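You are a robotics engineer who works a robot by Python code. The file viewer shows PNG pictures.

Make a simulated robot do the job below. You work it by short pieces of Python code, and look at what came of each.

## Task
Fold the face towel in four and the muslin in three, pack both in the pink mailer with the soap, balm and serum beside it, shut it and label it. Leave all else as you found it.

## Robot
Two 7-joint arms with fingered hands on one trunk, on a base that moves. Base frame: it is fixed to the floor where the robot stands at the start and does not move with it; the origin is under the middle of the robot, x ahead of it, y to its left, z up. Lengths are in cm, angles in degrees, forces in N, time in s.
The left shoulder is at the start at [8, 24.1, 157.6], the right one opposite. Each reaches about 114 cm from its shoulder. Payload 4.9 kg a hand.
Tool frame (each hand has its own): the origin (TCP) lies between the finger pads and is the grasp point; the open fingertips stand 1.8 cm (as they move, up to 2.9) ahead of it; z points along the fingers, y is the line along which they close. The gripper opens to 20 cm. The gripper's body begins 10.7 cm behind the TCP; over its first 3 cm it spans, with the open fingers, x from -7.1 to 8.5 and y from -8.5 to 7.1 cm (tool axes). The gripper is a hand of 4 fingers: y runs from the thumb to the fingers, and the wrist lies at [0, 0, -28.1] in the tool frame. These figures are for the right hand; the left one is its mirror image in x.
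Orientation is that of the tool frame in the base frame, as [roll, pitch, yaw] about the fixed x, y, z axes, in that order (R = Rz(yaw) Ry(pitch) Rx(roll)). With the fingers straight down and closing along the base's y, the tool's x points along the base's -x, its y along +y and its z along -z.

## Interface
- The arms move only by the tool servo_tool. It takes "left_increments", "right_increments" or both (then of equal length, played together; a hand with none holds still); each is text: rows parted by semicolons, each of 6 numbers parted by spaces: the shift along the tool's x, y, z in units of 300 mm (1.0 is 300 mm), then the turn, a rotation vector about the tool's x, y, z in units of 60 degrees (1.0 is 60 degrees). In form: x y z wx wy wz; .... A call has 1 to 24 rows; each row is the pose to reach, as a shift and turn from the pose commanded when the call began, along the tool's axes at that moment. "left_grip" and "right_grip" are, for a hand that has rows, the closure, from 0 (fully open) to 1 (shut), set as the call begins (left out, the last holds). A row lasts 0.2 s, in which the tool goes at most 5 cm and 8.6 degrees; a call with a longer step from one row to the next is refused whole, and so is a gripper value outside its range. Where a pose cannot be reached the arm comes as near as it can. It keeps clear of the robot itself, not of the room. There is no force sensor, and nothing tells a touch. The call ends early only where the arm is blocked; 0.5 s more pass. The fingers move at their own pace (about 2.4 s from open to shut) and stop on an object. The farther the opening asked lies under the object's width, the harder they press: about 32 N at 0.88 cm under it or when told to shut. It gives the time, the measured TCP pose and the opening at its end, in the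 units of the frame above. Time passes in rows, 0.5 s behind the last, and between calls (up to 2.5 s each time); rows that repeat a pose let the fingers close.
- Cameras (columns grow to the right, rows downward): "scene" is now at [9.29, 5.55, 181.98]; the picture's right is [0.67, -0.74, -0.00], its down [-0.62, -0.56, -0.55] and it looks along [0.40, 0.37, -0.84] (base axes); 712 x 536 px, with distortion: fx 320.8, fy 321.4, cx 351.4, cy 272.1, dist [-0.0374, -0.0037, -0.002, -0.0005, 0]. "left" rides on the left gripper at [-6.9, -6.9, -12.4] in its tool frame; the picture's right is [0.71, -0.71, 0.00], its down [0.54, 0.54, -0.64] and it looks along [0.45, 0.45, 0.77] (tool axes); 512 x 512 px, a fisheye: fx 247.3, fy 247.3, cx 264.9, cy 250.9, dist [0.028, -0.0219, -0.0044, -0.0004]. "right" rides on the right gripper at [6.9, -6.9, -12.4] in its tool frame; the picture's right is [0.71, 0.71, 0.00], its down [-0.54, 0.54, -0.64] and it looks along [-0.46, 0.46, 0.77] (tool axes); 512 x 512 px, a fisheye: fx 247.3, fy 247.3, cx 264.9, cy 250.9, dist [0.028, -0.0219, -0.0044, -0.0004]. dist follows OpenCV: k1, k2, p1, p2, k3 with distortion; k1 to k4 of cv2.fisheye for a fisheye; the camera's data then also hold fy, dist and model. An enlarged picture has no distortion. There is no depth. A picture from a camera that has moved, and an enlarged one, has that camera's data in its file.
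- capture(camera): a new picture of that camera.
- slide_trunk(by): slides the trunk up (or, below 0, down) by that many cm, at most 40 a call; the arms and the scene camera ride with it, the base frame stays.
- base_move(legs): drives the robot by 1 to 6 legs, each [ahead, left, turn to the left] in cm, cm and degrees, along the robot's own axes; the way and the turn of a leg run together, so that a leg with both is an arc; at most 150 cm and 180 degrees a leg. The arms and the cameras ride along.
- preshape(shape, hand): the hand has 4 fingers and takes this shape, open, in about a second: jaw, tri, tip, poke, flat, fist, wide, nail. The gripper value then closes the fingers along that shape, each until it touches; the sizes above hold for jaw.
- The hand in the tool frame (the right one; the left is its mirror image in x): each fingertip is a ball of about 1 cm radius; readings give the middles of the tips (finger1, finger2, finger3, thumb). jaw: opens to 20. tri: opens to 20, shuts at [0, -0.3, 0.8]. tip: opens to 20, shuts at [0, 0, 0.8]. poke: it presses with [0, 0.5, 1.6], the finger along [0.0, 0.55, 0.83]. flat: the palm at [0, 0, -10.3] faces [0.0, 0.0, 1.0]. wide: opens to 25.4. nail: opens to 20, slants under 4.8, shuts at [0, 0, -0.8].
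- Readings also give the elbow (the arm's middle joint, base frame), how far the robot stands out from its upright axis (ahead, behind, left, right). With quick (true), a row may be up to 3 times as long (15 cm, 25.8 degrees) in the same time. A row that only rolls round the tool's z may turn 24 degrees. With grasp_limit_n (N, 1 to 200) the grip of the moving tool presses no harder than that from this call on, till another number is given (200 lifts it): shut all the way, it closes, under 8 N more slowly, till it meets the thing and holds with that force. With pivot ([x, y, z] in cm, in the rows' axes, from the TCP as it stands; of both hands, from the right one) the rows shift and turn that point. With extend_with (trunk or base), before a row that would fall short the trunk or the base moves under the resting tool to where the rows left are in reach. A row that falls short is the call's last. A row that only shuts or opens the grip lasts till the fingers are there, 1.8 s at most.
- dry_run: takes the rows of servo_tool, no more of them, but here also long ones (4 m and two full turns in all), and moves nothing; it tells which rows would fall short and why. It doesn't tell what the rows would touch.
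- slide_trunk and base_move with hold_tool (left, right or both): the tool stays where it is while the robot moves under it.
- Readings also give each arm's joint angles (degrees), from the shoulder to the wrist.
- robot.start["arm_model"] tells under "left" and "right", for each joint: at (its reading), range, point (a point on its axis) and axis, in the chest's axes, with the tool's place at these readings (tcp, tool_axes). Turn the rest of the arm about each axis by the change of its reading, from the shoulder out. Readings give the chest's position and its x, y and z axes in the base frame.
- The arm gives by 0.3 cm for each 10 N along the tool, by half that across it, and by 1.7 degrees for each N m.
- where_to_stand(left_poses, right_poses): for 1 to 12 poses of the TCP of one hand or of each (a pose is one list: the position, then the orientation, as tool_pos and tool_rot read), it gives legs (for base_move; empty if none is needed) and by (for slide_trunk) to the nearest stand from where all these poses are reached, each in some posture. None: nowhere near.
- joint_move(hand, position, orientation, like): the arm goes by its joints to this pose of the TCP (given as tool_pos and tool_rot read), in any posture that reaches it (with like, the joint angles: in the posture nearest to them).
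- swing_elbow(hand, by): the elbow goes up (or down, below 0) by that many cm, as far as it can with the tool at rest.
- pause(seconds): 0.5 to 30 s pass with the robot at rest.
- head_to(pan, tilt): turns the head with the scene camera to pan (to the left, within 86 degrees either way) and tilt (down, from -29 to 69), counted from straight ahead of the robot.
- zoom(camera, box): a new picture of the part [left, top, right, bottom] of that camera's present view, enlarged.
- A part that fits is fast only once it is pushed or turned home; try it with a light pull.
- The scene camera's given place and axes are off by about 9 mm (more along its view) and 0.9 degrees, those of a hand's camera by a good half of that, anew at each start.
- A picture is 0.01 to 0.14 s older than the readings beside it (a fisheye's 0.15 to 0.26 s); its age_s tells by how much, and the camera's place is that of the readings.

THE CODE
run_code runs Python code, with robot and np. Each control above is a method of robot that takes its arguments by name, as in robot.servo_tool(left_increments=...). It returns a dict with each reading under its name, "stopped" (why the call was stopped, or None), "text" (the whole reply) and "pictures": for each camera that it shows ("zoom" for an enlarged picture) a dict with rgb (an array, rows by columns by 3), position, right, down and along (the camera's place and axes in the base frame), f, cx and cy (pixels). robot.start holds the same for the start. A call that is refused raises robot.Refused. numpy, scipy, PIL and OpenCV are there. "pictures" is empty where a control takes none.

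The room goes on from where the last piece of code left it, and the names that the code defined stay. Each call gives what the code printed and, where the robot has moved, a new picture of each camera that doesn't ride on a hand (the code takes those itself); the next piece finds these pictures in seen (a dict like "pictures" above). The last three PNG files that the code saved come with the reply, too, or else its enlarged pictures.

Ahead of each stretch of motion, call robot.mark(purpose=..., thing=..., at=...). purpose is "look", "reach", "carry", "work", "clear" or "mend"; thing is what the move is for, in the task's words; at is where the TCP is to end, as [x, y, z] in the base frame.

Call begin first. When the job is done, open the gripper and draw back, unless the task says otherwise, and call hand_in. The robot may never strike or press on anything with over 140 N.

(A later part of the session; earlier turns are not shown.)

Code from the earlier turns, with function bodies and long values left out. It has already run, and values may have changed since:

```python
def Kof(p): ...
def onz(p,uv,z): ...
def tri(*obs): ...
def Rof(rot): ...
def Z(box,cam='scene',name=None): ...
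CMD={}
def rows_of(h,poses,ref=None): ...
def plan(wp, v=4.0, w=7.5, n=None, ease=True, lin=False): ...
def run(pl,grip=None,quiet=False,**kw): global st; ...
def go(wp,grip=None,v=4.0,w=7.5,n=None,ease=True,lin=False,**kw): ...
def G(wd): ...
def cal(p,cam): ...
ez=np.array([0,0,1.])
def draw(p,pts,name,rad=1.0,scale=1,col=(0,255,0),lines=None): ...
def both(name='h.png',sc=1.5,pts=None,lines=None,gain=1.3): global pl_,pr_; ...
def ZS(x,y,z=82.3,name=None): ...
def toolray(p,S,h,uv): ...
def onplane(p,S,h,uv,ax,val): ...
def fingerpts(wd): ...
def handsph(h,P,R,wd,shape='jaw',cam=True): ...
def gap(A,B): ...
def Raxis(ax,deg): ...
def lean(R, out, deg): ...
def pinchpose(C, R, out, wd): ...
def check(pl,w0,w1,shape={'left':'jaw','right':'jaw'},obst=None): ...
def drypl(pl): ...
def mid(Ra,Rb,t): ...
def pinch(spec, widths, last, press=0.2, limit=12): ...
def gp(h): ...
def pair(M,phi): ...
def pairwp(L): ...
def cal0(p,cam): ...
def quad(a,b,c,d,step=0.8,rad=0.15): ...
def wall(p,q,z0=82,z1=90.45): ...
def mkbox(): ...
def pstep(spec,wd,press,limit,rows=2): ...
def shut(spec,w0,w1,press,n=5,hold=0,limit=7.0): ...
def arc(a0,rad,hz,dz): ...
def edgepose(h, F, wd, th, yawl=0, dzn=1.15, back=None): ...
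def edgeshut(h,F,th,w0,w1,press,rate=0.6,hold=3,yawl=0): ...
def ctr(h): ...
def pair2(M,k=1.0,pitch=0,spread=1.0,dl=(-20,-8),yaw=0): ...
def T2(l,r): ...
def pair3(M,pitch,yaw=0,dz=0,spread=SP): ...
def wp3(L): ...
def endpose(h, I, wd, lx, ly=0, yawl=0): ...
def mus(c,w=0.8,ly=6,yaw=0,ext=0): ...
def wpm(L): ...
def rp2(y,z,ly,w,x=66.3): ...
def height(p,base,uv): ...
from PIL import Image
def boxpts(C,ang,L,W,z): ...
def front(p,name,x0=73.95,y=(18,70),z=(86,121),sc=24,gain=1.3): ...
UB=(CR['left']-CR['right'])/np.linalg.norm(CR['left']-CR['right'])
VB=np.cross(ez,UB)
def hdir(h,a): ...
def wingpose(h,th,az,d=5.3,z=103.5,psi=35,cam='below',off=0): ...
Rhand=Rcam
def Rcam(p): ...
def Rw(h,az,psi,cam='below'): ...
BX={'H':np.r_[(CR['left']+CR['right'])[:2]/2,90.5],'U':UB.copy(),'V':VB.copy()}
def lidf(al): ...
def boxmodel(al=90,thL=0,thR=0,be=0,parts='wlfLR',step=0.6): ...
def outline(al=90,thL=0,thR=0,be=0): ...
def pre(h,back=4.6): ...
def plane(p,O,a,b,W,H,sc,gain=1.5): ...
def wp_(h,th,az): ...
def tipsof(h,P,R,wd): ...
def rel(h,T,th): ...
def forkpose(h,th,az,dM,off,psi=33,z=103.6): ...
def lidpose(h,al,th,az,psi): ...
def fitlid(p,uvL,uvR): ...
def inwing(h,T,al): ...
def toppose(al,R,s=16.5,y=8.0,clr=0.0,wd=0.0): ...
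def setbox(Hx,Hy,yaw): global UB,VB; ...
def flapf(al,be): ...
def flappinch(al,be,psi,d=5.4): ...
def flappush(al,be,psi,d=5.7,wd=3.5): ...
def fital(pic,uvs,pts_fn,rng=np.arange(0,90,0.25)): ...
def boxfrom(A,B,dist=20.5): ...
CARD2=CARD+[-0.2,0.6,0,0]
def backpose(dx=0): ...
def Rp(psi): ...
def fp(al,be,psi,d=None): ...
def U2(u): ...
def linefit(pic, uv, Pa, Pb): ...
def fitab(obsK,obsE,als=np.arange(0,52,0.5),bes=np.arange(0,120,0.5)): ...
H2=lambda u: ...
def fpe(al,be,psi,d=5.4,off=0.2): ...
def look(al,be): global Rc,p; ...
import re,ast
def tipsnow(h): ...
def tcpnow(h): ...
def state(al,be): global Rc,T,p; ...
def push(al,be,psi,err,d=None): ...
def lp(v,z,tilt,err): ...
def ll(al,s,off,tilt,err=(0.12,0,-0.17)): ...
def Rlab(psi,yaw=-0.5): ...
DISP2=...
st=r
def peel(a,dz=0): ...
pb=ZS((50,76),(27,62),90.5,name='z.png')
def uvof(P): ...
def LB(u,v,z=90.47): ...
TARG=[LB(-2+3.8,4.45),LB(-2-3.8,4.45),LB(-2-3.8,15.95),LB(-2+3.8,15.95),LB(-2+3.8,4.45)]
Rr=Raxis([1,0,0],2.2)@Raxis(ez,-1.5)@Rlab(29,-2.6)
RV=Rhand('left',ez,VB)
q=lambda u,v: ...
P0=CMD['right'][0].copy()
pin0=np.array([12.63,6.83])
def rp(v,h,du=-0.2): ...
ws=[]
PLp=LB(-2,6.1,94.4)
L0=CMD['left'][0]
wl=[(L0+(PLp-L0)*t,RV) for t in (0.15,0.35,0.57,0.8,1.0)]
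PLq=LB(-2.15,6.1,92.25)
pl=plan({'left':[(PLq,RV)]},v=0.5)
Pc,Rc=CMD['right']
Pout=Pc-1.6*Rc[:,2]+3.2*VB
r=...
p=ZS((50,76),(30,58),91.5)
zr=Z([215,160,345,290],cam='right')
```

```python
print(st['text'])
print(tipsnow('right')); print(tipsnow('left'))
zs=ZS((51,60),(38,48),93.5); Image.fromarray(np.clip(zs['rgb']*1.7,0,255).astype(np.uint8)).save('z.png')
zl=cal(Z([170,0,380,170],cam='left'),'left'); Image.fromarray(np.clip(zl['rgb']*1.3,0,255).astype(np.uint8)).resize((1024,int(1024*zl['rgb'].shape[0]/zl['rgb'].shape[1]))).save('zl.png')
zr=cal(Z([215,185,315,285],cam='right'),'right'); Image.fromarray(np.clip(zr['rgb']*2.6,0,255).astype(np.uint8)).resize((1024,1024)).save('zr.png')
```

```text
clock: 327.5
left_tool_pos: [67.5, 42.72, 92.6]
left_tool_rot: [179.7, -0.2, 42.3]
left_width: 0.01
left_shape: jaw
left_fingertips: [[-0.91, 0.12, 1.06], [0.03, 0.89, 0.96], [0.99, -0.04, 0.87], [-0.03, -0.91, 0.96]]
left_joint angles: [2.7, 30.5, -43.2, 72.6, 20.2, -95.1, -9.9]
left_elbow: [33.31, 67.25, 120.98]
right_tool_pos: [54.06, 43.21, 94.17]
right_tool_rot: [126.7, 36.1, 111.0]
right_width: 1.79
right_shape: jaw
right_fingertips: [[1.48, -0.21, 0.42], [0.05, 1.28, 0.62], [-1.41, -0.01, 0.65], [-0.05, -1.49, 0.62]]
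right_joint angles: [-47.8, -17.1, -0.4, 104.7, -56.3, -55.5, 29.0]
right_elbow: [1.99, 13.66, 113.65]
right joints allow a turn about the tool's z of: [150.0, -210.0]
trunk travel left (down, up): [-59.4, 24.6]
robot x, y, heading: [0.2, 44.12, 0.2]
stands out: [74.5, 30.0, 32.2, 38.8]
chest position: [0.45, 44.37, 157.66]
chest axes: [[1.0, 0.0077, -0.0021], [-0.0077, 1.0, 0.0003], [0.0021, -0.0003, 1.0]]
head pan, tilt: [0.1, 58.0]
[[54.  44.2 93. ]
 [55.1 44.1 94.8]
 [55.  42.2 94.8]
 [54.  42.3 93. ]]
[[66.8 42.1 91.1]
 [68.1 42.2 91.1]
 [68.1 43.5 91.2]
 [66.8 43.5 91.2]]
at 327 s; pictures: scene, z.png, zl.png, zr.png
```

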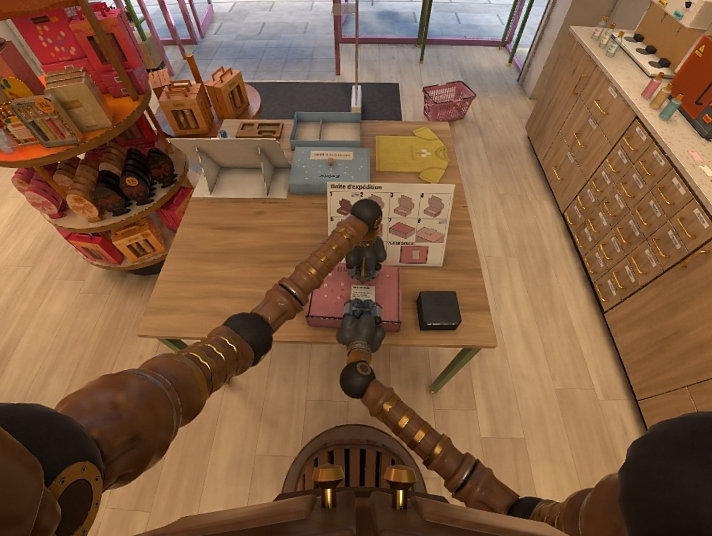

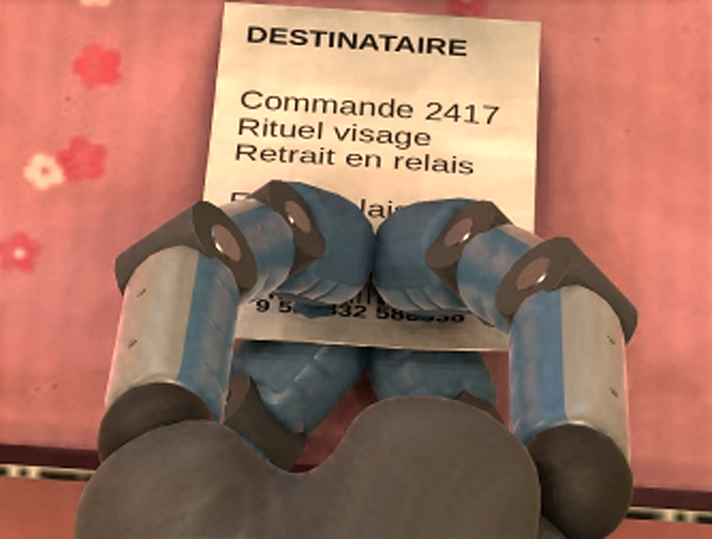

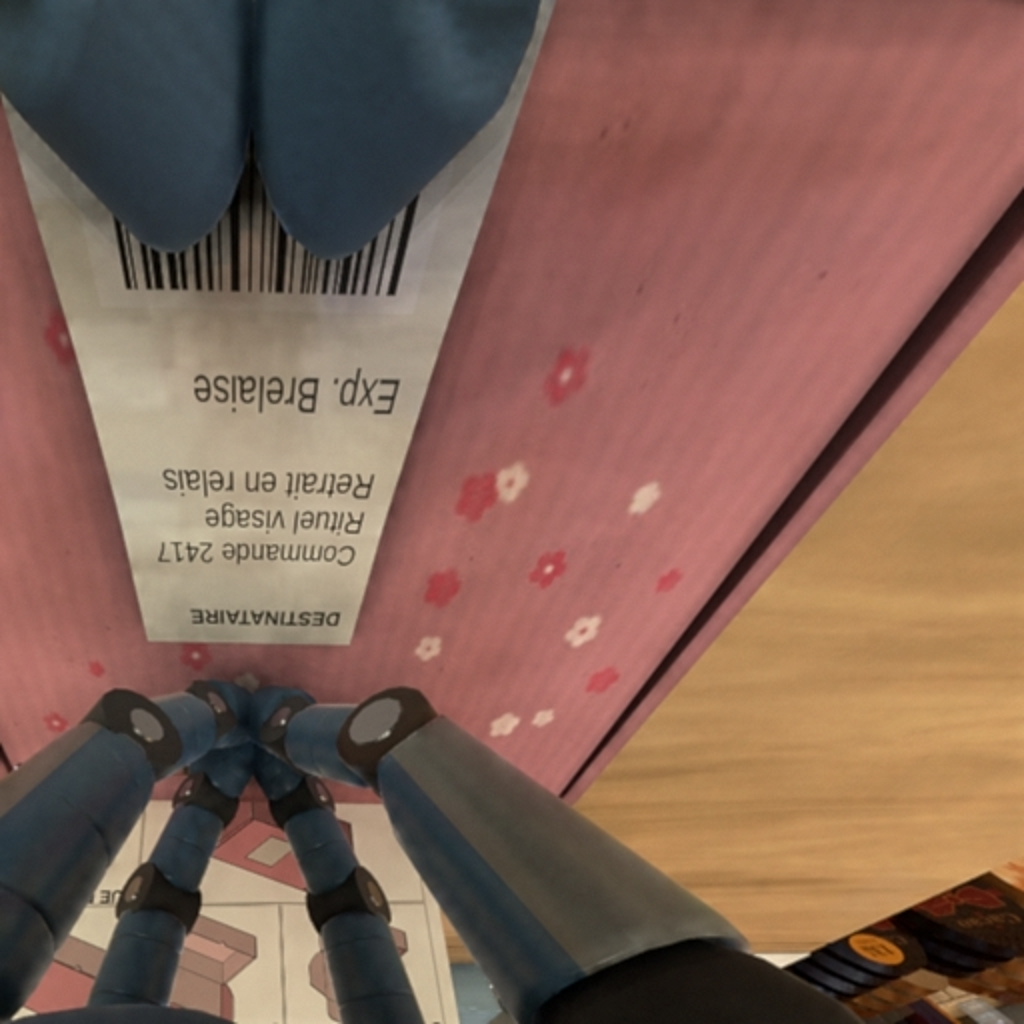

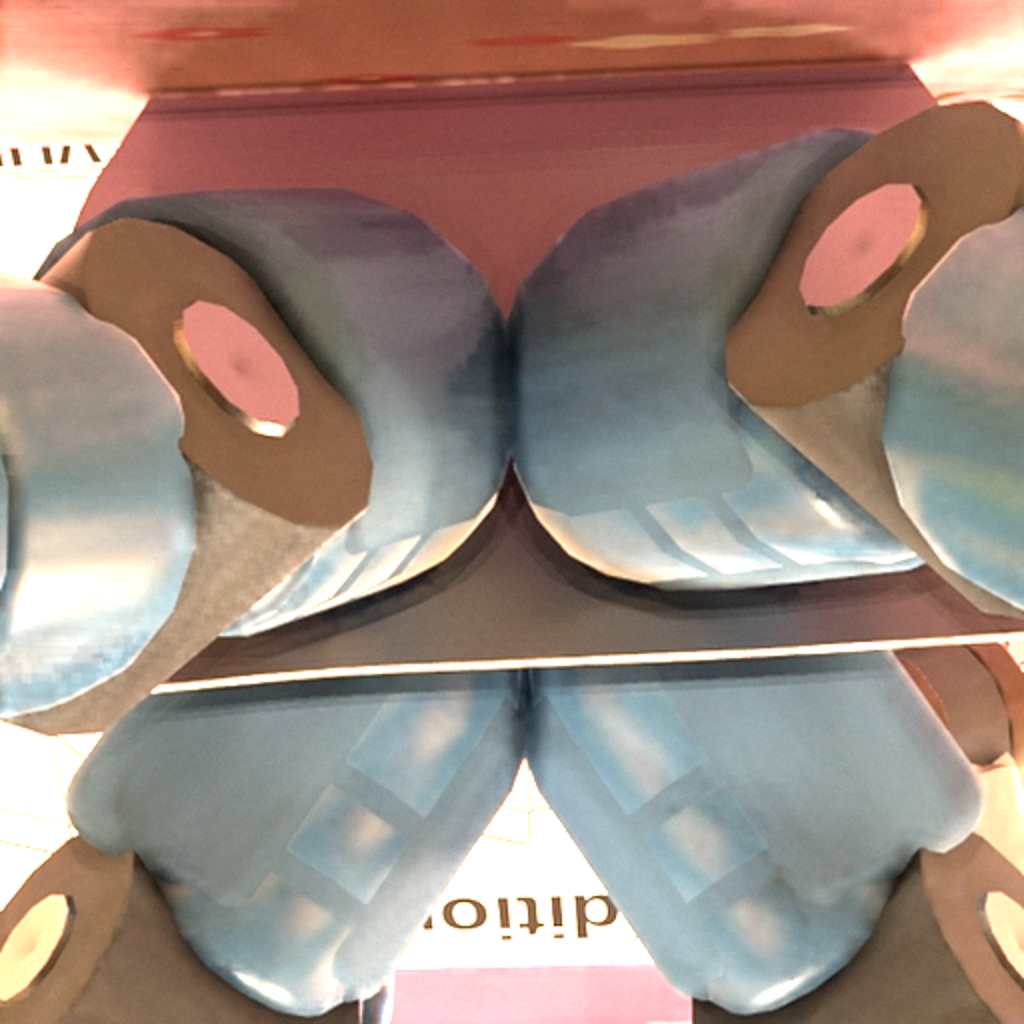

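```python
for w in (0.3,1.8,3,4,5,6):
    try:
        r=robot.dry_run(right_increments='0 0 0 0 0 0',right_grip=G(w))
        t=np.array(ast.literal_eval(re.search(r'right fingertips at the last pose[^\[]*(\[\[.*?\]\])',r['text']).group(1)))
        print(w,((t-np.array(st['right_tool_pos']))@Rof(st['right_tool_rot'])).round(2).tolist())
    except Exception as e: print(w,e); break
print(r['text'])
pb2=ZS((48,76),(27,62),90.5,name='z.png')
```

```text
0.3 [[1.45, -0.13, 0.47], [-0.0, 1.4, 0.57], [-1.41, 0.11, 0.56], [0.02, -1.38, 0.55]]
1.8 [[1.45, -0.13, 0.47], [-0.0, 1.4, 0.57], [-1.41, 0.11, 0.56], [0.02, -1.38, 0.55]]
3 [[1.45, -0.13, 0.47], [-0.0, 1.4, 0.57], [-1.41, 0.11, 0.56], [0.02, -1.38, 0.55]]
4 [[1.45, -0.13, 0.47], [-0.0, 1.4, 0.57], [-1.41, 0.11, 0.56], [0.02, -1.38, 0.55]]
5 [[1.45, -0.13, 0.47], [-0.0, 1.4, 0.57], [-1.41, 0.11, 0.56], [0.02, -1.38, 0.55]]
6 [[1.45, -0.13, 0.47], [-0.0, 1.4, 0.57], [-1.41, 0.11, 0.56], [0.02, -1.38, 0.55]]
every row is in reach
right fingertips at the last pose, as now bent (base frame): [[54.0, 44.2, 93.0], [55.1, 44.1, 94.8], [55.0, 42.2, 94.8], [54.0, 42.3, 93.0]]
at 327 s; pictures: scene, z.png
```

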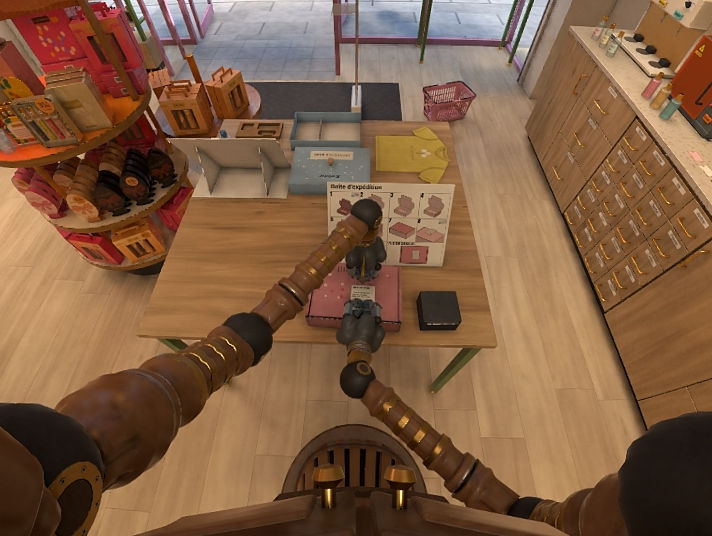

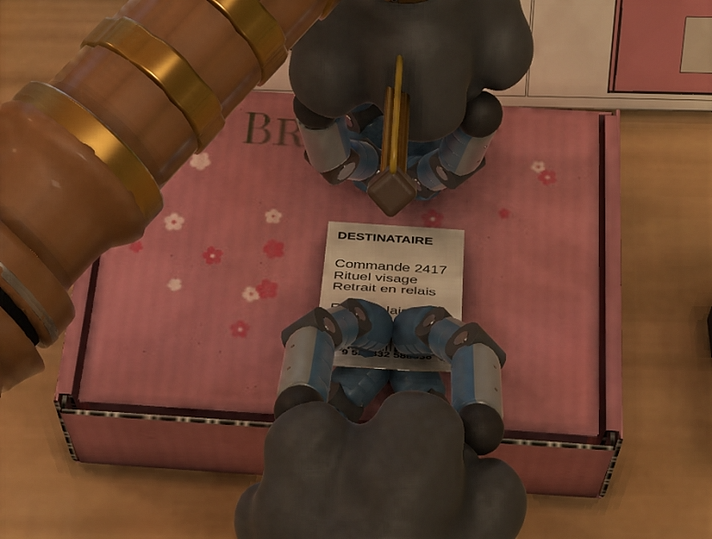

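```python
a=np.array([onz(pb,u,90.45) for u in [(176,219),(177,282),(546,173),(503,209),(242,325),(214,253)]])
b=np.array([onz(pb2,u,90.45) for u in [(174,221),(175,285),(547,177),(504,213),(240,329),(212,255)]])
print((b-a).round(2))
ca,cb=a.mean(0),b.mean(0); A_=a-ca; B_=b-cb
th=np.arctan2((A_[:,0]*B_[:,1]-A_[:,1]*B_[:,0]).sum(),(A_[:,:2]*B_[:,:2]).sum()); print(np.degrees(th))
Hn=cb+Raxis(ez,np.degrees(th))@(np.array([73.5,44.66,90.55])-ca); print(Hn)
setbox(Hn[0],Hn[1],-2.58+np.degrees(th)); Hh=BX['H']
TARG=[LB(-2+3.8,4.45),LB(-2-3.8,4.45),LB(-2-3.8,15.95),LB(-2+3.8,15.95),LB(-2+3.8,4.45)]
draw(pb2,[],'z.png',lines=[TARG]+outline(0,-90,-90,-90)[:2],scale=1.5)
cl,cr=cal(pl_,'left'),cal(pr_,'right')
B1,e1=tri((pb2,(328,221)),(cl,q(497,247)));B2,e2=tri((pb2,(464,230)),(cl,q(301,243)))
print(uvof(B1),e1,uvof(B2),e2, uvof(onz(pb2,(328,221),90.5)),uvof(onz(pb2,(464,230),90.5)))
print('tips R',[uvof(t) for t in tipsnow('right')],'TCP',uvof(st['right_tool_pos']),'tips L',[uvof(t) for t in tipsnow('left')])
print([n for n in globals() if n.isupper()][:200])
```

```text
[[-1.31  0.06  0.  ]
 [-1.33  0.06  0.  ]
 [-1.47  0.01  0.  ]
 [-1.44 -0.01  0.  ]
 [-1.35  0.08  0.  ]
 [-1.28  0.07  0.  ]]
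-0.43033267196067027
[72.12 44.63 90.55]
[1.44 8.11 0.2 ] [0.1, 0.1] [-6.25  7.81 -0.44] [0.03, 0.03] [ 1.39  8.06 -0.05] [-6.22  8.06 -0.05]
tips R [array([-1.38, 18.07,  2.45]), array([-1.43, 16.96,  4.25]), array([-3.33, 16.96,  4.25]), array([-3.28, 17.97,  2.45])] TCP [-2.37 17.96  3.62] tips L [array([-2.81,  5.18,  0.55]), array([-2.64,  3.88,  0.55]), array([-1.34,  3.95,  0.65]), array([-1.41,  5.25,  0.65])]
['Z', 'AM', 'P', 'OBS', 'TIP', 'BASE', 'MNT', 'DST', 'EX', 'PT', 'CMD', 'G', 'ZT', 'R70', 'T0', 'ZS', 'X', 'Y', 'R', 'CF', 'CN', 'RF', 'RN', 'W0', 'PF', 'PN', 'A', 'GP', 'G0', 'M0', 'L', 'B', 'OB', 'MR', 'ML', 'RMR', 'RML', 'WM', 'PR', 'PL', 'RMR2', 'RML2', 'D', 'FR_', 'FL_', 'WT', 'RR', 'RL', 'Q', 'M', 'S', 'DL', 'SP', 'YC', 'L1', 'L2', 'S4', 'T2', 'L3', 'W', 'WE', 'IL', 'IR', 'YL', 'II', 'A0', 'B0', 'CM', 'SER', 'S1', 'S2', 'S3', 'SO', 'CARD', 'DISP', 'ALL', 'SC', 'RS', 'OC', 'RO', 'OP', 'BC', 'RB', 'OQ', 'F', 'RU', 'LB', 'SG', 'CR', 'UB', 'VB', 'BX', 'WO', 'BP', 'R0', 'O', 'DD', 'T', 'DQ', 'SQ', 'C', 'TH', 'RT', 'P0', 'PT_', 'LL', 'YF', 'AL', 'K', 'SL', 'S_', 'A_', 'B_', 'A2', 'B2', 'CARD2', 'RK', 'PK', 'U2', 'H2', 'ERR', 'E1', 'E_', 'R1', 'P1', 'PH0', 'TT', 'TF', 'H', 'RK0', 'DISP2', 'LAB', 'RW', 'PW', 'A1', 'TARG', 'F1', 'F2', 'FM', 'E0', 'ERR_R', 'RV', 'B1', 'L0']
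at 327 s; pictures: scene, z.png
```

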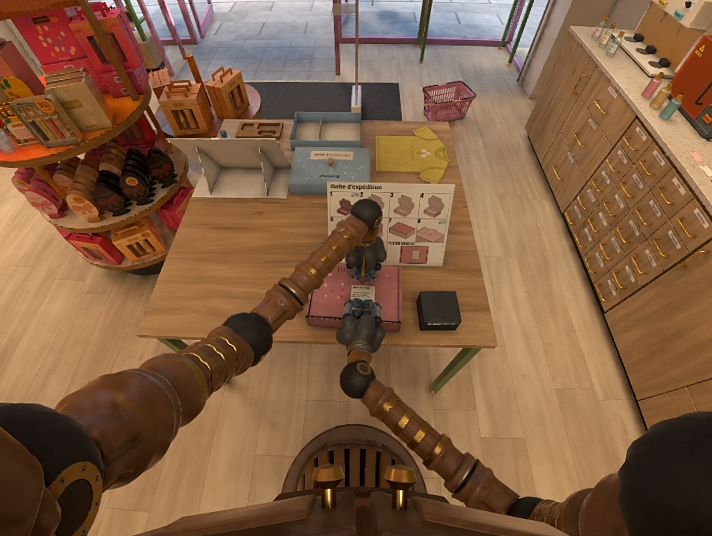

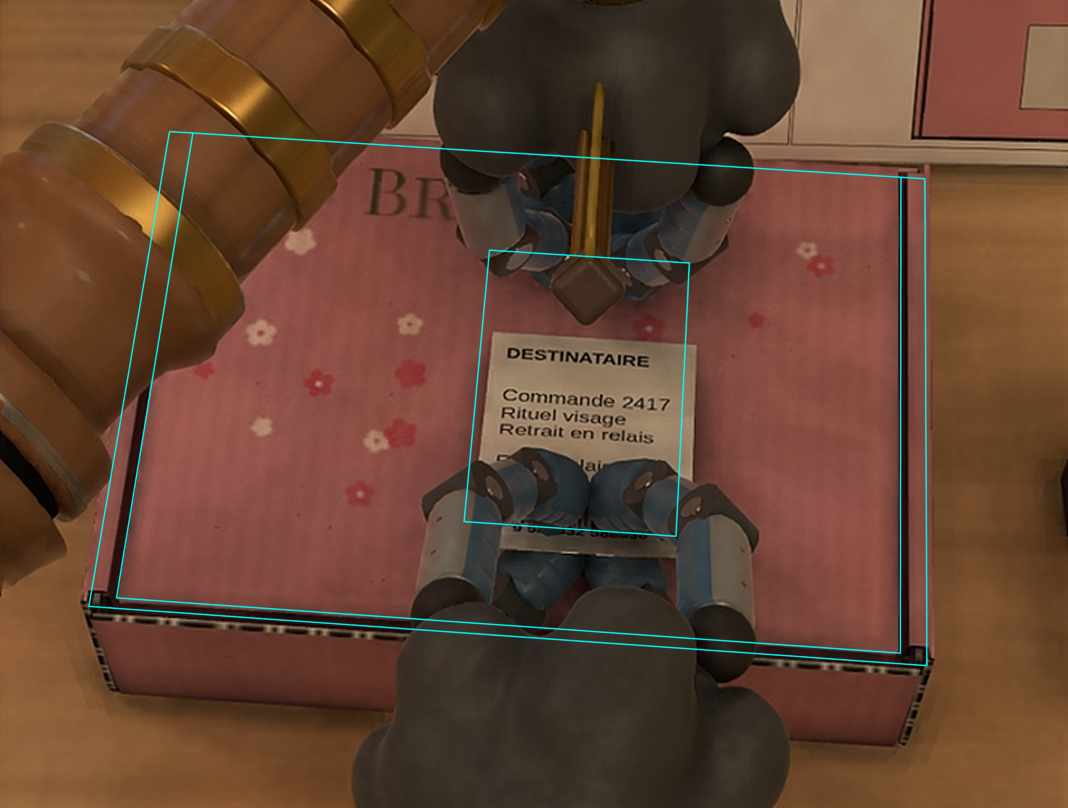

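```python
Rr2=Raxis(ez,-0.4)@Rr; RV2=Rhand('left',ez,VB)
Pc=CMD['right'][0].copy(); pin=np.array([-2.36,17.5,3.43])
def rp(u,v,h): return Pc+(u-pin[0])*UB+(v-pin[1])*VB+(h-pin[2])*ez
wr=[(rp(-2.36,16.75,4.9),Rr),(rp(-2.3,15.6,6.5),Rr2),(rp(-2.05,13.2,6.8),Rr2),(rp(-1.97,12.55,5.9),Rr2),(rp(-1.97,12.9,5.0),Rr2),(rp(-1.97,13.3,4.15),Rr2)]
wl=[(LB(-2.1,4.6,94.8),RV),(LB(-2.05,4.6,97),RV2),(LB(-2,4.7,98),RV2),(LB(-2,4.9,97.2),RV2),(LB(-2,5.4,96),RV2),(LB(-2,5.9,94.6),RV2)]
pl=plan({'right':wr,'left':wl},v=1.1)
OBS_=np.vstack([boxmodel(0,-90,-90,-90,'wl'),CARD2,DISP2])
check(pl,{'left':0,'right':1.0},{'left':0,'right':1.0},obst=OBS_)
for w in (1,4,5,6,7):
    print(w,round(gap(handsph('right',wr[-1][0],Rr2,w),OBS_),2),[round(gap(handsph('right',wr[-1][0],Rr2,w),handsph('left',LB(-2,5.9,92.6),Raxis(UB,t)@RV2,0)),2) for t in (0,5,10)])
print(Raxis(UB,5)@RV2)
drypl(pl)
```

```text
rows 13 hand gap min 2.2 at 12 lowest 90.1 obst -0.1 at 0
1 1.74 [np.float64(1.5), np.float64(1.88), np.float64(2.25)]
4 0.86 [np.float64(0.32), np.float64(0.77), np.float64(1.25)]
5 0.53 [np.float64(-0.05), np.float64(0.41), np.float64(0.89)]
6 0.21 [np.float64(-0.47), np.float64(0.06), np.float64(0.57)]
7 -0.12 [np.float64(-0.85), np.float64(-0.31), np.float64(0.24)]
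[[ 0.74  0.67 -0.09]
 [ 0.67 -0.74  0.  ]
 [-0.06 -0.06 -1.  ]]
every row is in reach
at 327 s; pictures: scene
```

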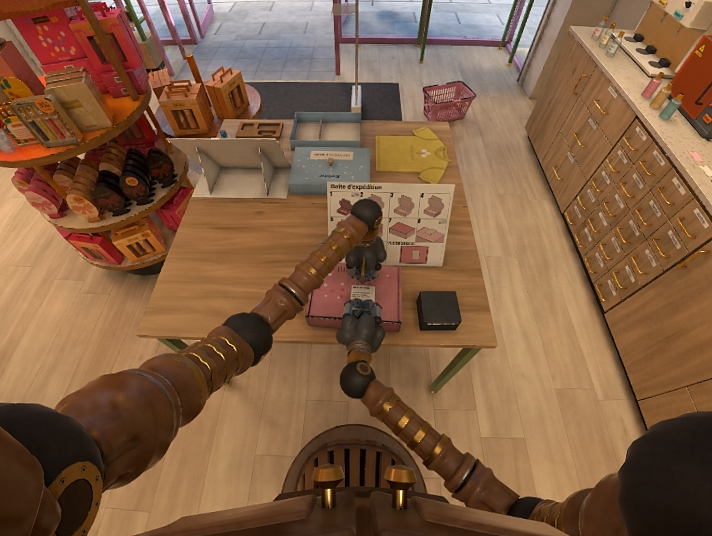

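```python
RV3=Raxis(UB,12)@RV2
def Lp(v,z,R,u=-2): # TCP so that the tips' middle is over (u,v)
    P=LB(u,v,z); d=R[:,2]*0.96; return P-np.array([d[0],d[1],0])
wl=[(LB(-2.1,4.6,94.8),RV),(Lp(4.7,97,Raxis(UB,3)@RV2),Raxis(UB,3)@RV2),(Lp(4.9,97.6,Raxis(UB,7)@RV2),Raxis(UB,7)@RV2),(Lp(5.2,97,Raxis(UB,10)@RV2),Raxis(UB,10)@RV2),(Lp(5.7,96,RV3),RV3),(Lp(6.15,94.8,RV3),RV3)]
pl=plan({'right':wr,'left':wl},v=1.1)
check(pl,{'left':0,'right':1.0},{'left':0,'right':1.0},obst=OBS_)
print([round(gap(handsph('right',wr[-1][0],Rr2,w),handsph('left',Lp(6.15,92.6,RV3),RV3,0)),2) for w in (1,4,5,6)])
r=robot.dry_run(left_increments=rows_of('left',pl['left']+[(Lp(6.15,92.4,RV3),RV3)])); print(r['text'])
assert 'every row is in reach' in r['text']
robot.mark(purpose='mend',thing='label',at=[float(x) for x in wr[-1][0]])
run(pl)
both('h.png',gain=1.3,lines=[TARG])
p=ZS((48,74),(30,58),91.5); draw(p,[],'z.png',lines=[TARG]+outline(0,-90,-90,-90)[:1],scale=1.5)
```

```text
rows 12 hand gap min 2.8 at 11 lowest 90.1 obst -0.1 at 0
[np.float64(2.34), np.float64(1.37), np.float64(1.04), np.float64(0.72)]
every row is in reach
left fingertips at the last pose, as now bent (base frame): [[65.4, 42.3, 91.3], [66.6, 42.4, 91.1], [66.7, 43.6, 91.2], [65.4, 43.6, 91.5]]
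right [58.33 43.36 95.06] [126.7, 36.0, 110.6] err [-0.04 -0.14  0.05] rot err [ 0.25 -0.23  0.07] w 1.83 q [-45.9, -13.2, 1.7, 102.7, -53.4, -53.6, 24.8]
left [66.23 42.95 94.72] [-171.4, 8.1, 42.5] err [ 0.16  0.   -0.08] rot err [ 0.28 -0.23 -0.13] w 0.01 q [-1.3, 36.4, -39.4, 64.3, 28.4, -103.6, -11.4]
at 330 s; pictures: scene, h.png, z.png
```

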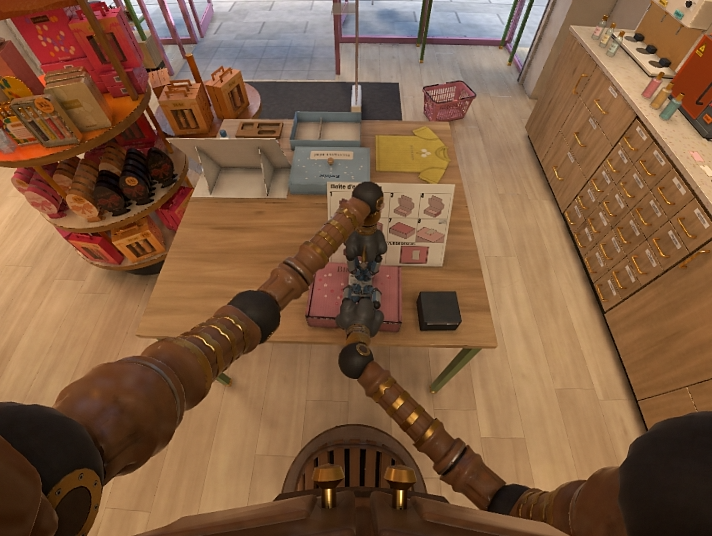

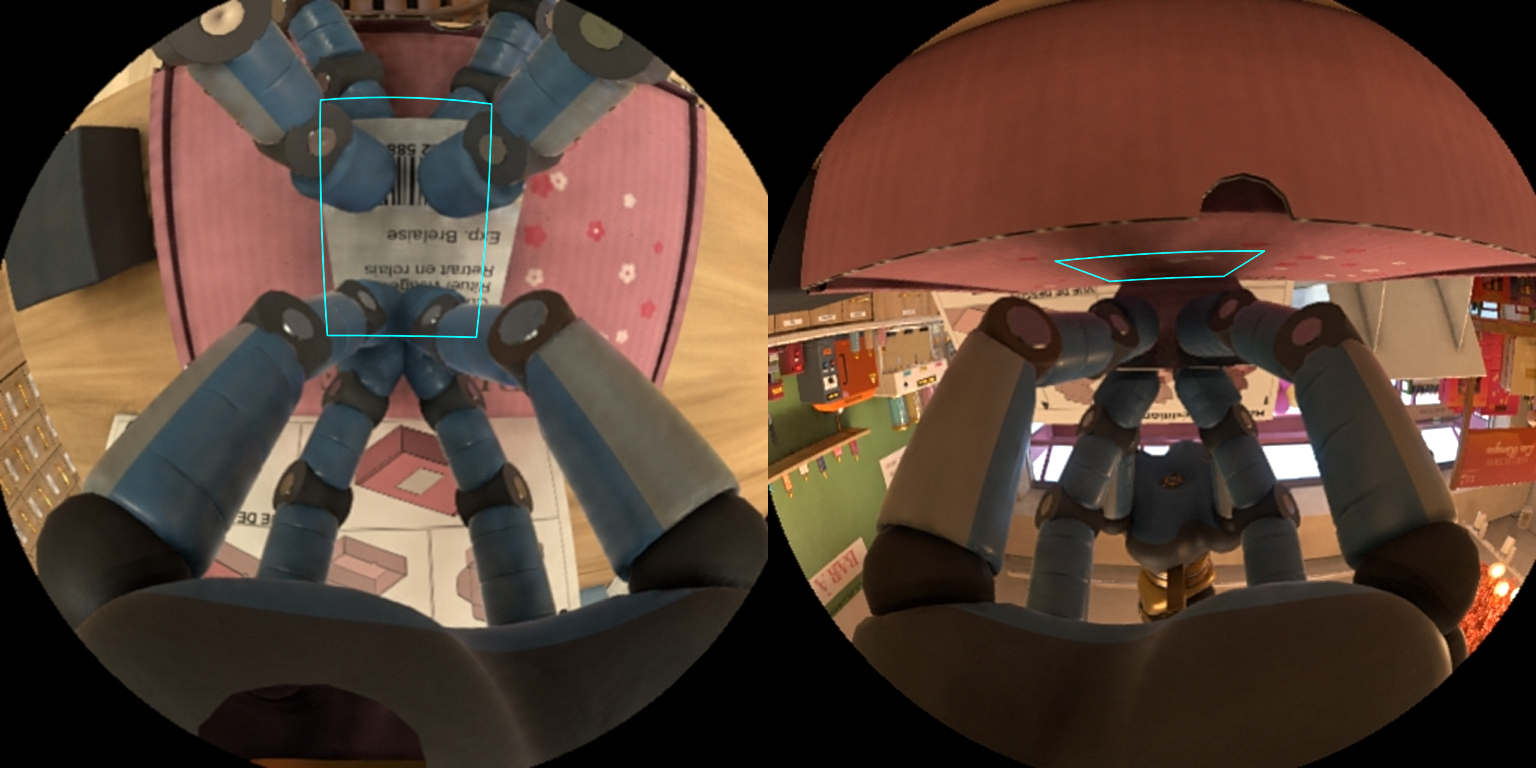

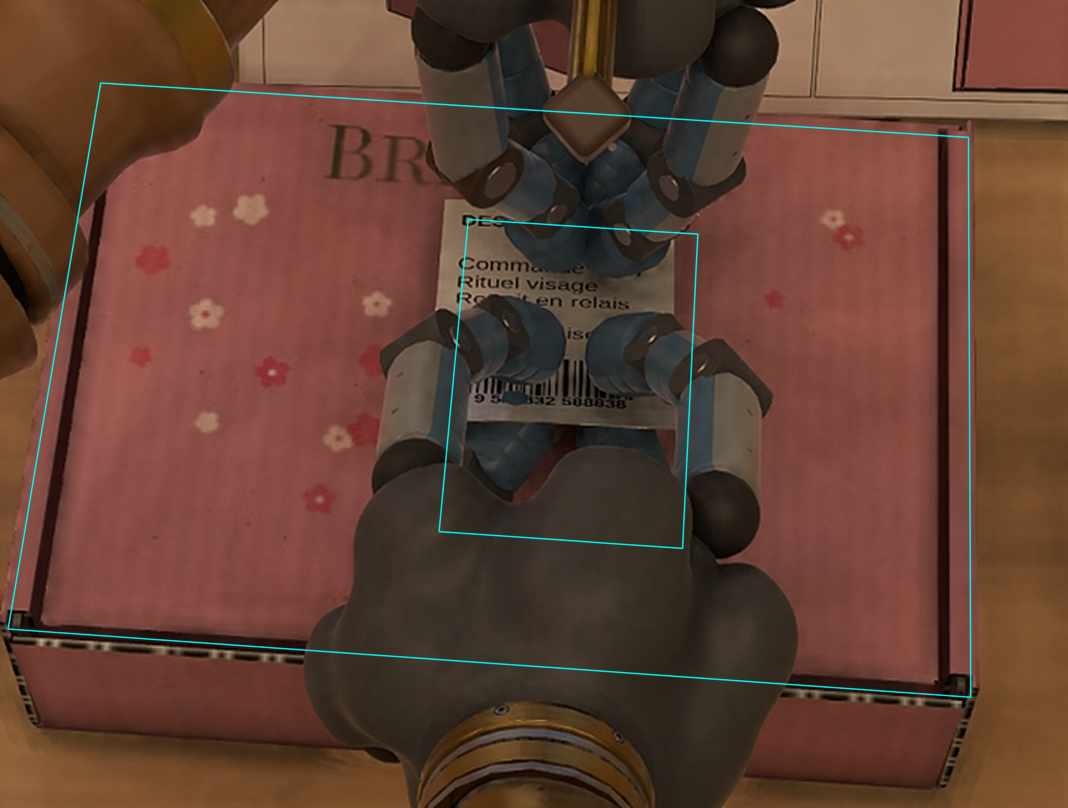

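```python
print(st['right_fingertips'],st['right_width'])
zs=ZS((55,68),(38,49),93.5); Image.fromarray(np.clip(zs['rgb']*1.7,0,255).astype(np.uint8)).save('z.png')
zl=cal(Z([185,50,365,230],cam='left'),'left'); Image.fromarray(np.clip(zl['rgb']*1.5,0,255).astype(np.uint8)).resize((1024,1024)).save('zl.png')
zr=cal(Z([205,165,325,285],cam='right'),'right'); Image.fromarray(np.clip(zr['rgb']*2.8,0,255).astype(np.uint8)).resize((1024,1024)).save('zr.png')
```

```text
[[1.87, 0.02, 0.82], [-0.01, 1.92, 0.81], [-1.85, 0.06, 0.85], [-0.02, -2.0, 0.73]] 1.83
at 330 s; pictures: z.png, zl.png, zr.png
```

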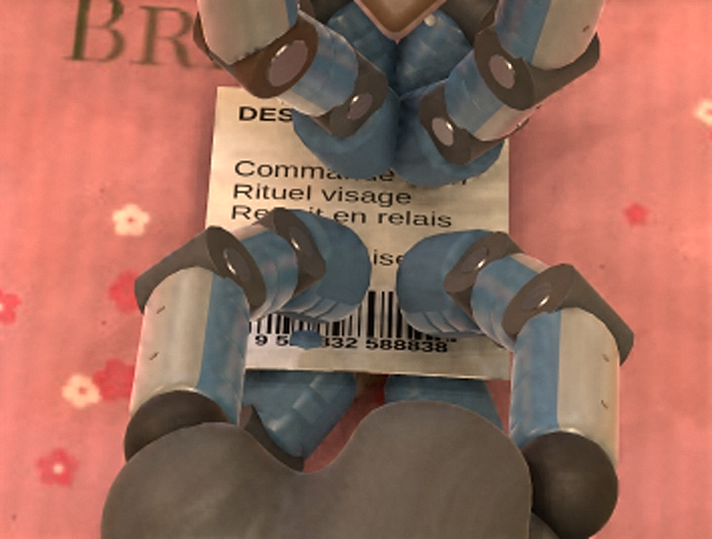

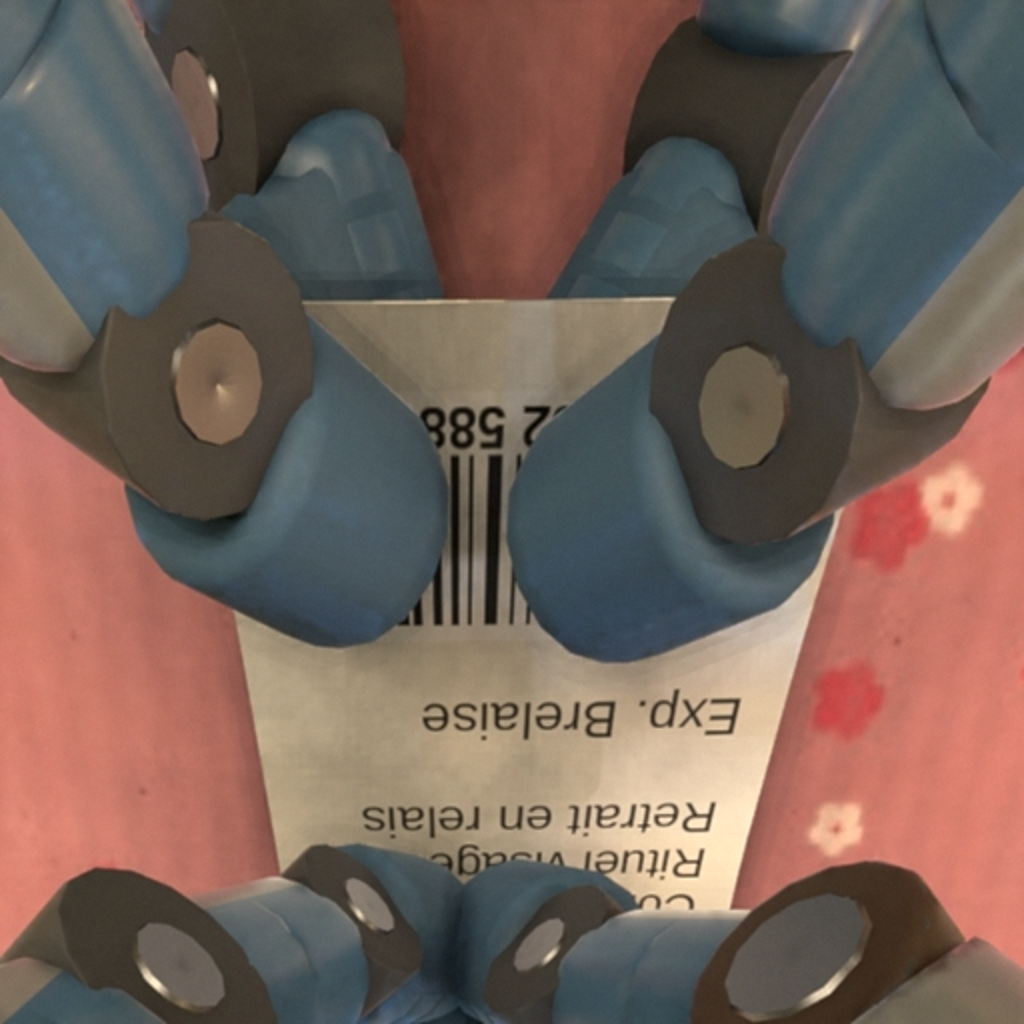

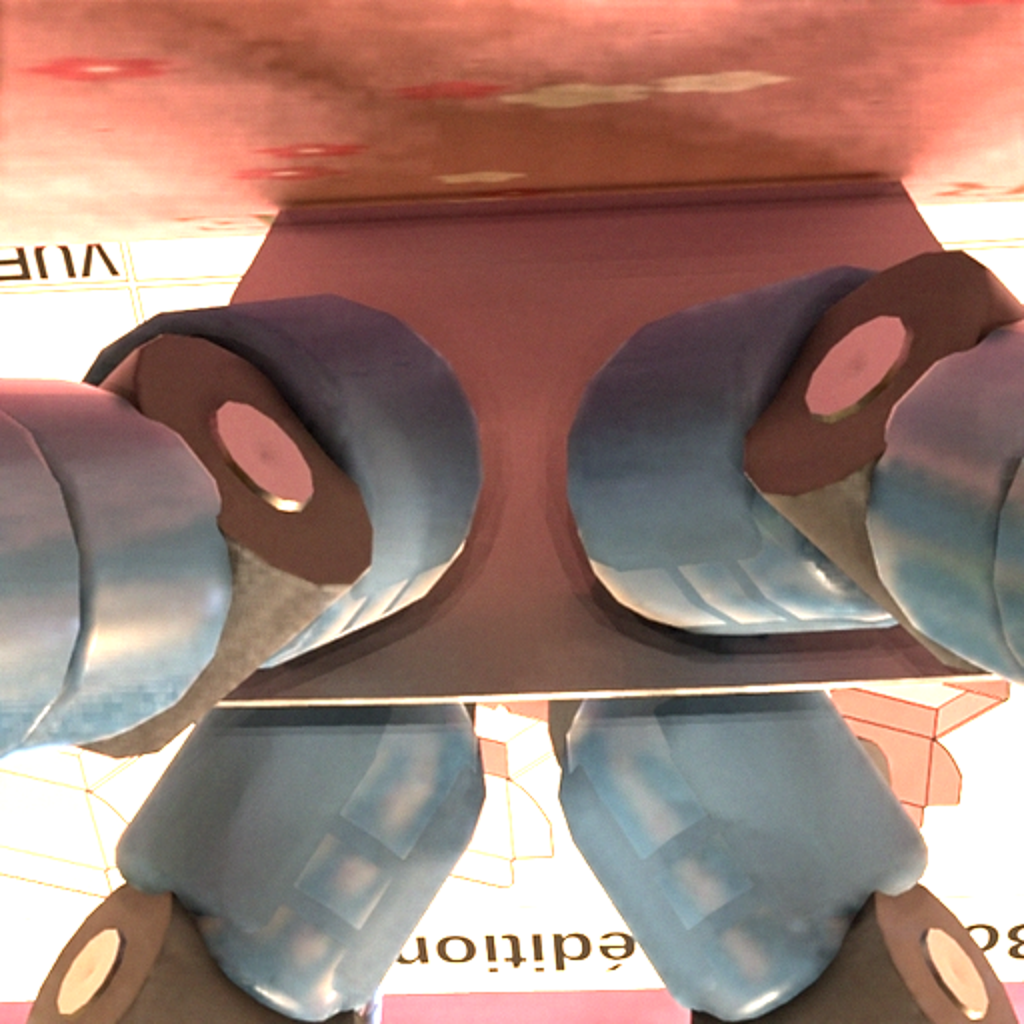

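```python
print(uvof(onz(p,q(444,199),90.5)))
Pc,Rc=CMD['right']; Pr=Pc-0.62*UB+0.42*VB
PLq=Lp(6.2,92.45,RV3,u=-2.0)
L0=CMD['left'][0]
pl={'right':[(Pc+(Pr-Pc)*t,Rc) for t in (0.25,0.65,0.93,1,1,1,1,1)],
    'left':[(L0+(PLq-L0)*t,RV3) for t in (0.05,0.18,0.35,0.55,0.75,0.92,1,1)]}
robot.mark(purpose='work',thing='label',at=[float(x) for x in PLq])
run(pl)
print(st['right_fingertips'])
both('h.png',gain=1.3,lines=[TARG])
p=ZS((48,74),(30,58),91.5); draw(p,[],'z.png',lines=[TARG]+outline(0,-90,-90,-90)[:1],scale=1.5)
zr=cal(Z([205,165,325,285],cam='right'),'right'); Image.fromarray(np.clip(zr['rgb']*2.8,0,255).astype(np.uint8)).resize((1024,1024)).save('zr.png')
```

```text
[ 2.65  3.75 -0.05]
right [58.01 42.82 94.87] [126.7, 36.0, 110.5] err [ 0.09 -0.09 -0.14] rot err [ 0.25 -0.24 -0.03] w 1.84 q [-48.3, -14.1, 3.7, 103.3, -53.2, -53.9, 25.3]
left [66.11 42.99 92.78] [-171.4, 8.1, 42.5] err [0.09 0.04 0.33] rot err [ 0.28 -0.23 -0.13] w 0.01 q [-1.9, 36.3, -39.4, 61.5, 28.1, -101.0, -12.1]
[[1.97, 0.04, 0.8], [-0.01, 1.92, 0.81], [-1.85, 0.06, 0.85], [-0.02, -2.0, 0.73]]
at 332 s; pictures: scene, h.png, z.png, zr.png
```

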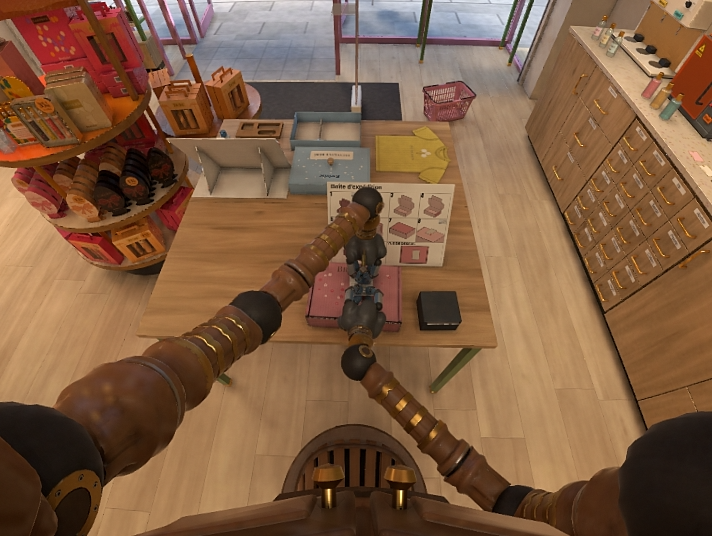

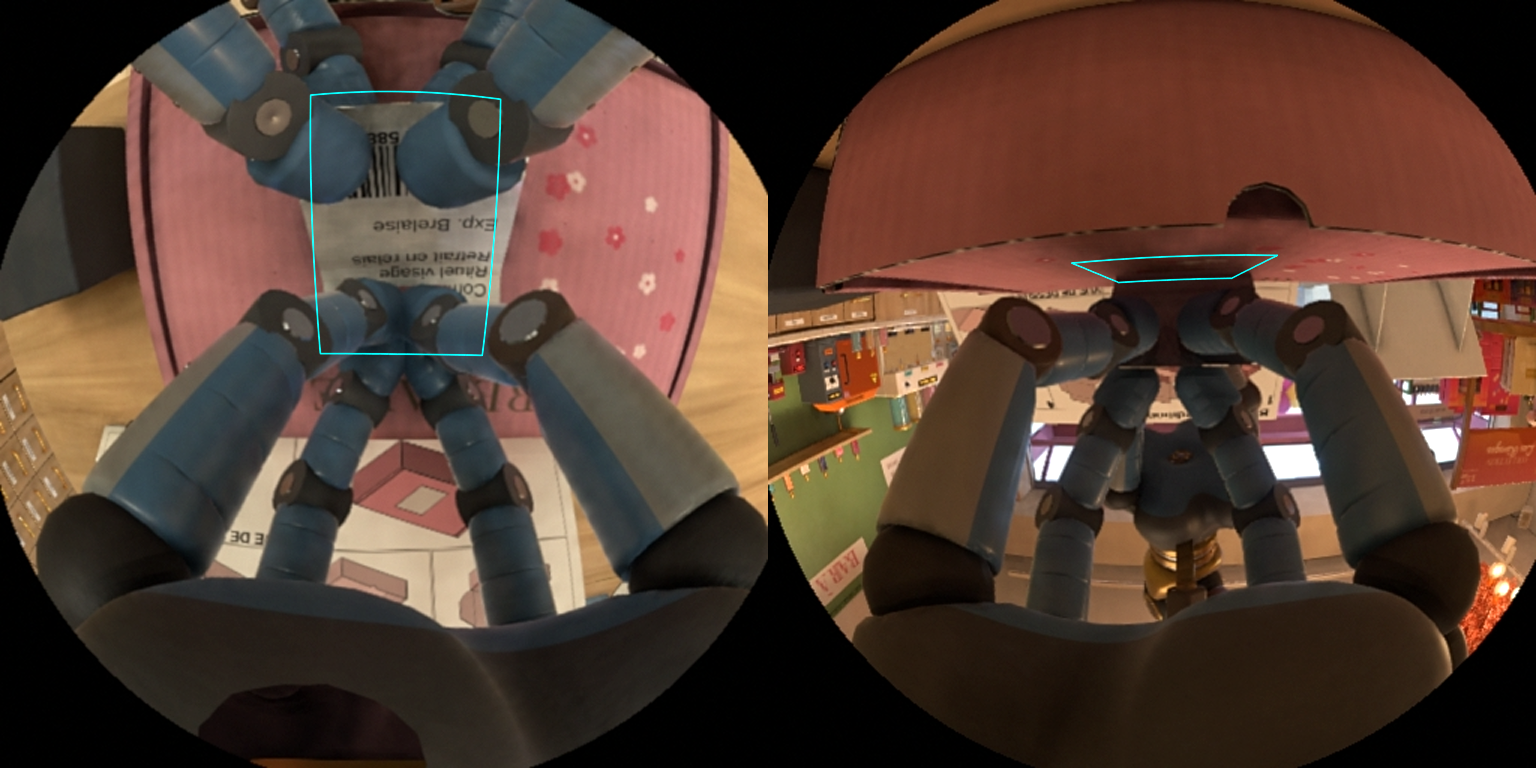

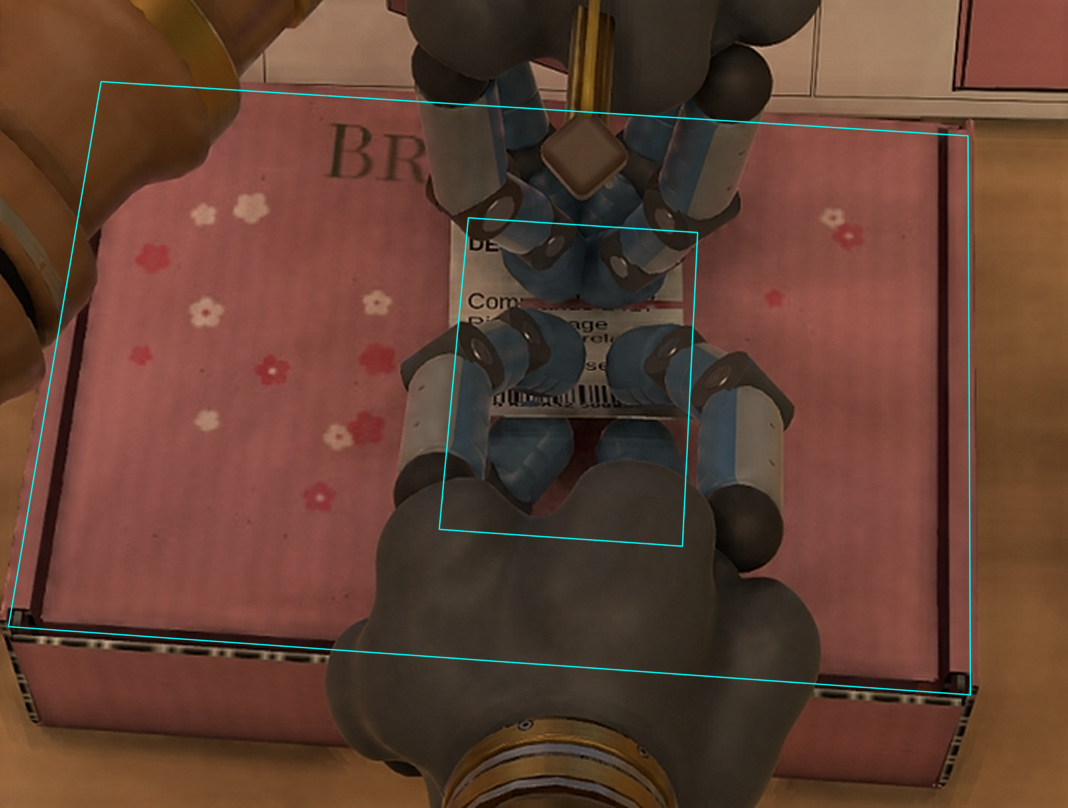

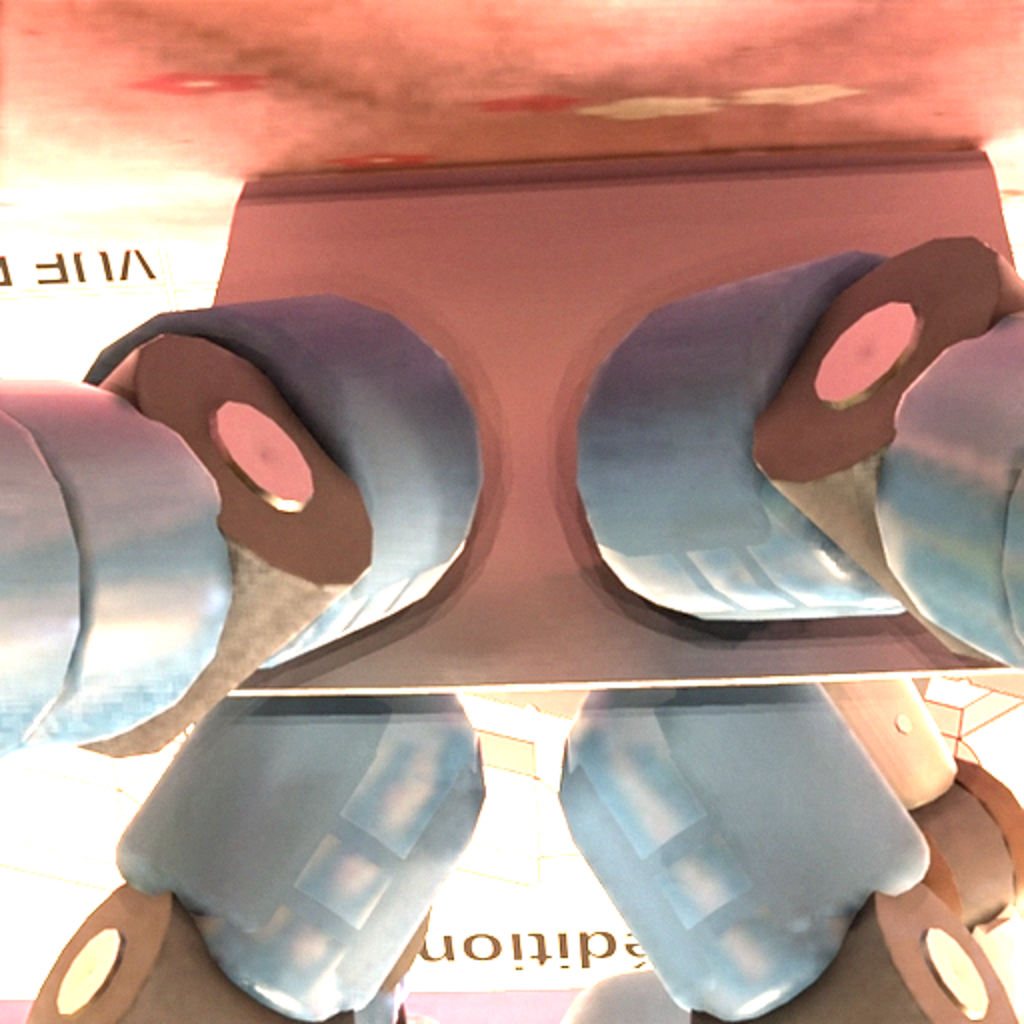

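```python
Pc,Rc=CMD['right']; Pr=Pc+1.0*VB
robot.mark(purpose='clear',thing='label',at=[float(x) for x in Pr])
r=run({'right':[(Pc,Rc)]},grip=G(3.4)); print(r['right_fingertips'])
p1=ZS((48,74),(30,58),91.5); i1=draw(p1,[],None,lines=[TARG]+outline(0,-90,-90,-90)[:1],scale=1.5)
if min(np.hypot(t[0],t[1]) for t in r['right_fingertips'])>2.2:
    go({'right':[(Pr,Rc)]},v=0.35); print(st['right_fingertips'],st['left_tool_pos'])
both('h.png',gain=1.3,lines=[TARG])
p=ZS((48,74),(30,58),91.5); i2=draw(p,[],None,lines=[TARG]+outline(0,-90,-90,-90)[:1],scale=1.5)
Image.fromarray(np.clip(np.hstack([i1[100:750,300:1000],i2[100:750,300:1000]])*1.4,0,255).astype(np.uint8)).save('z.png')
zr=cal(Z([205,165,325,285],cam='right'),'right'); Image.fromarray(np.clip(zr['rgb']*2.8,0,255).astype(np.uint8)).resize((1024,1024)).save('zr.png')
```

```text
right [57.98 42.79 94.9 ] [126.7, 36.0, 110.6] err [ 0.06 -0.12 -0.11] rot err [ 0.25 -0.23  0.07] w 3.36 q [-48.3, -14.1, 3.7, 103.4, -53.1, -53.9, 25.2]
[[2.7, -0.06, 0.83], [-0.02, 2.64, 0.8], [-2.7, -0.02, 0.78], [0.03, -2.73, 0.73]]
right [56.76 42.98 94.95] [126.7, 36.0, 110.6] err [-0.16  0.02 -0.06] rot err [ 0.25 -0.23  0.07] w 3.36 q [-48.5, -15.0, 2.8, 104.1, -53.8, -54.7, 26.2]
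[[2.7, -0.06, 0.83], [-0.02, 2.64, 0.8], [-2.7, -0.02, 0.78], [0.03, -2.73, 0.73]] [66.12, 42.99, 92.78]
at 334 s; pictures: scene, h.png, z.png, zr.png
```

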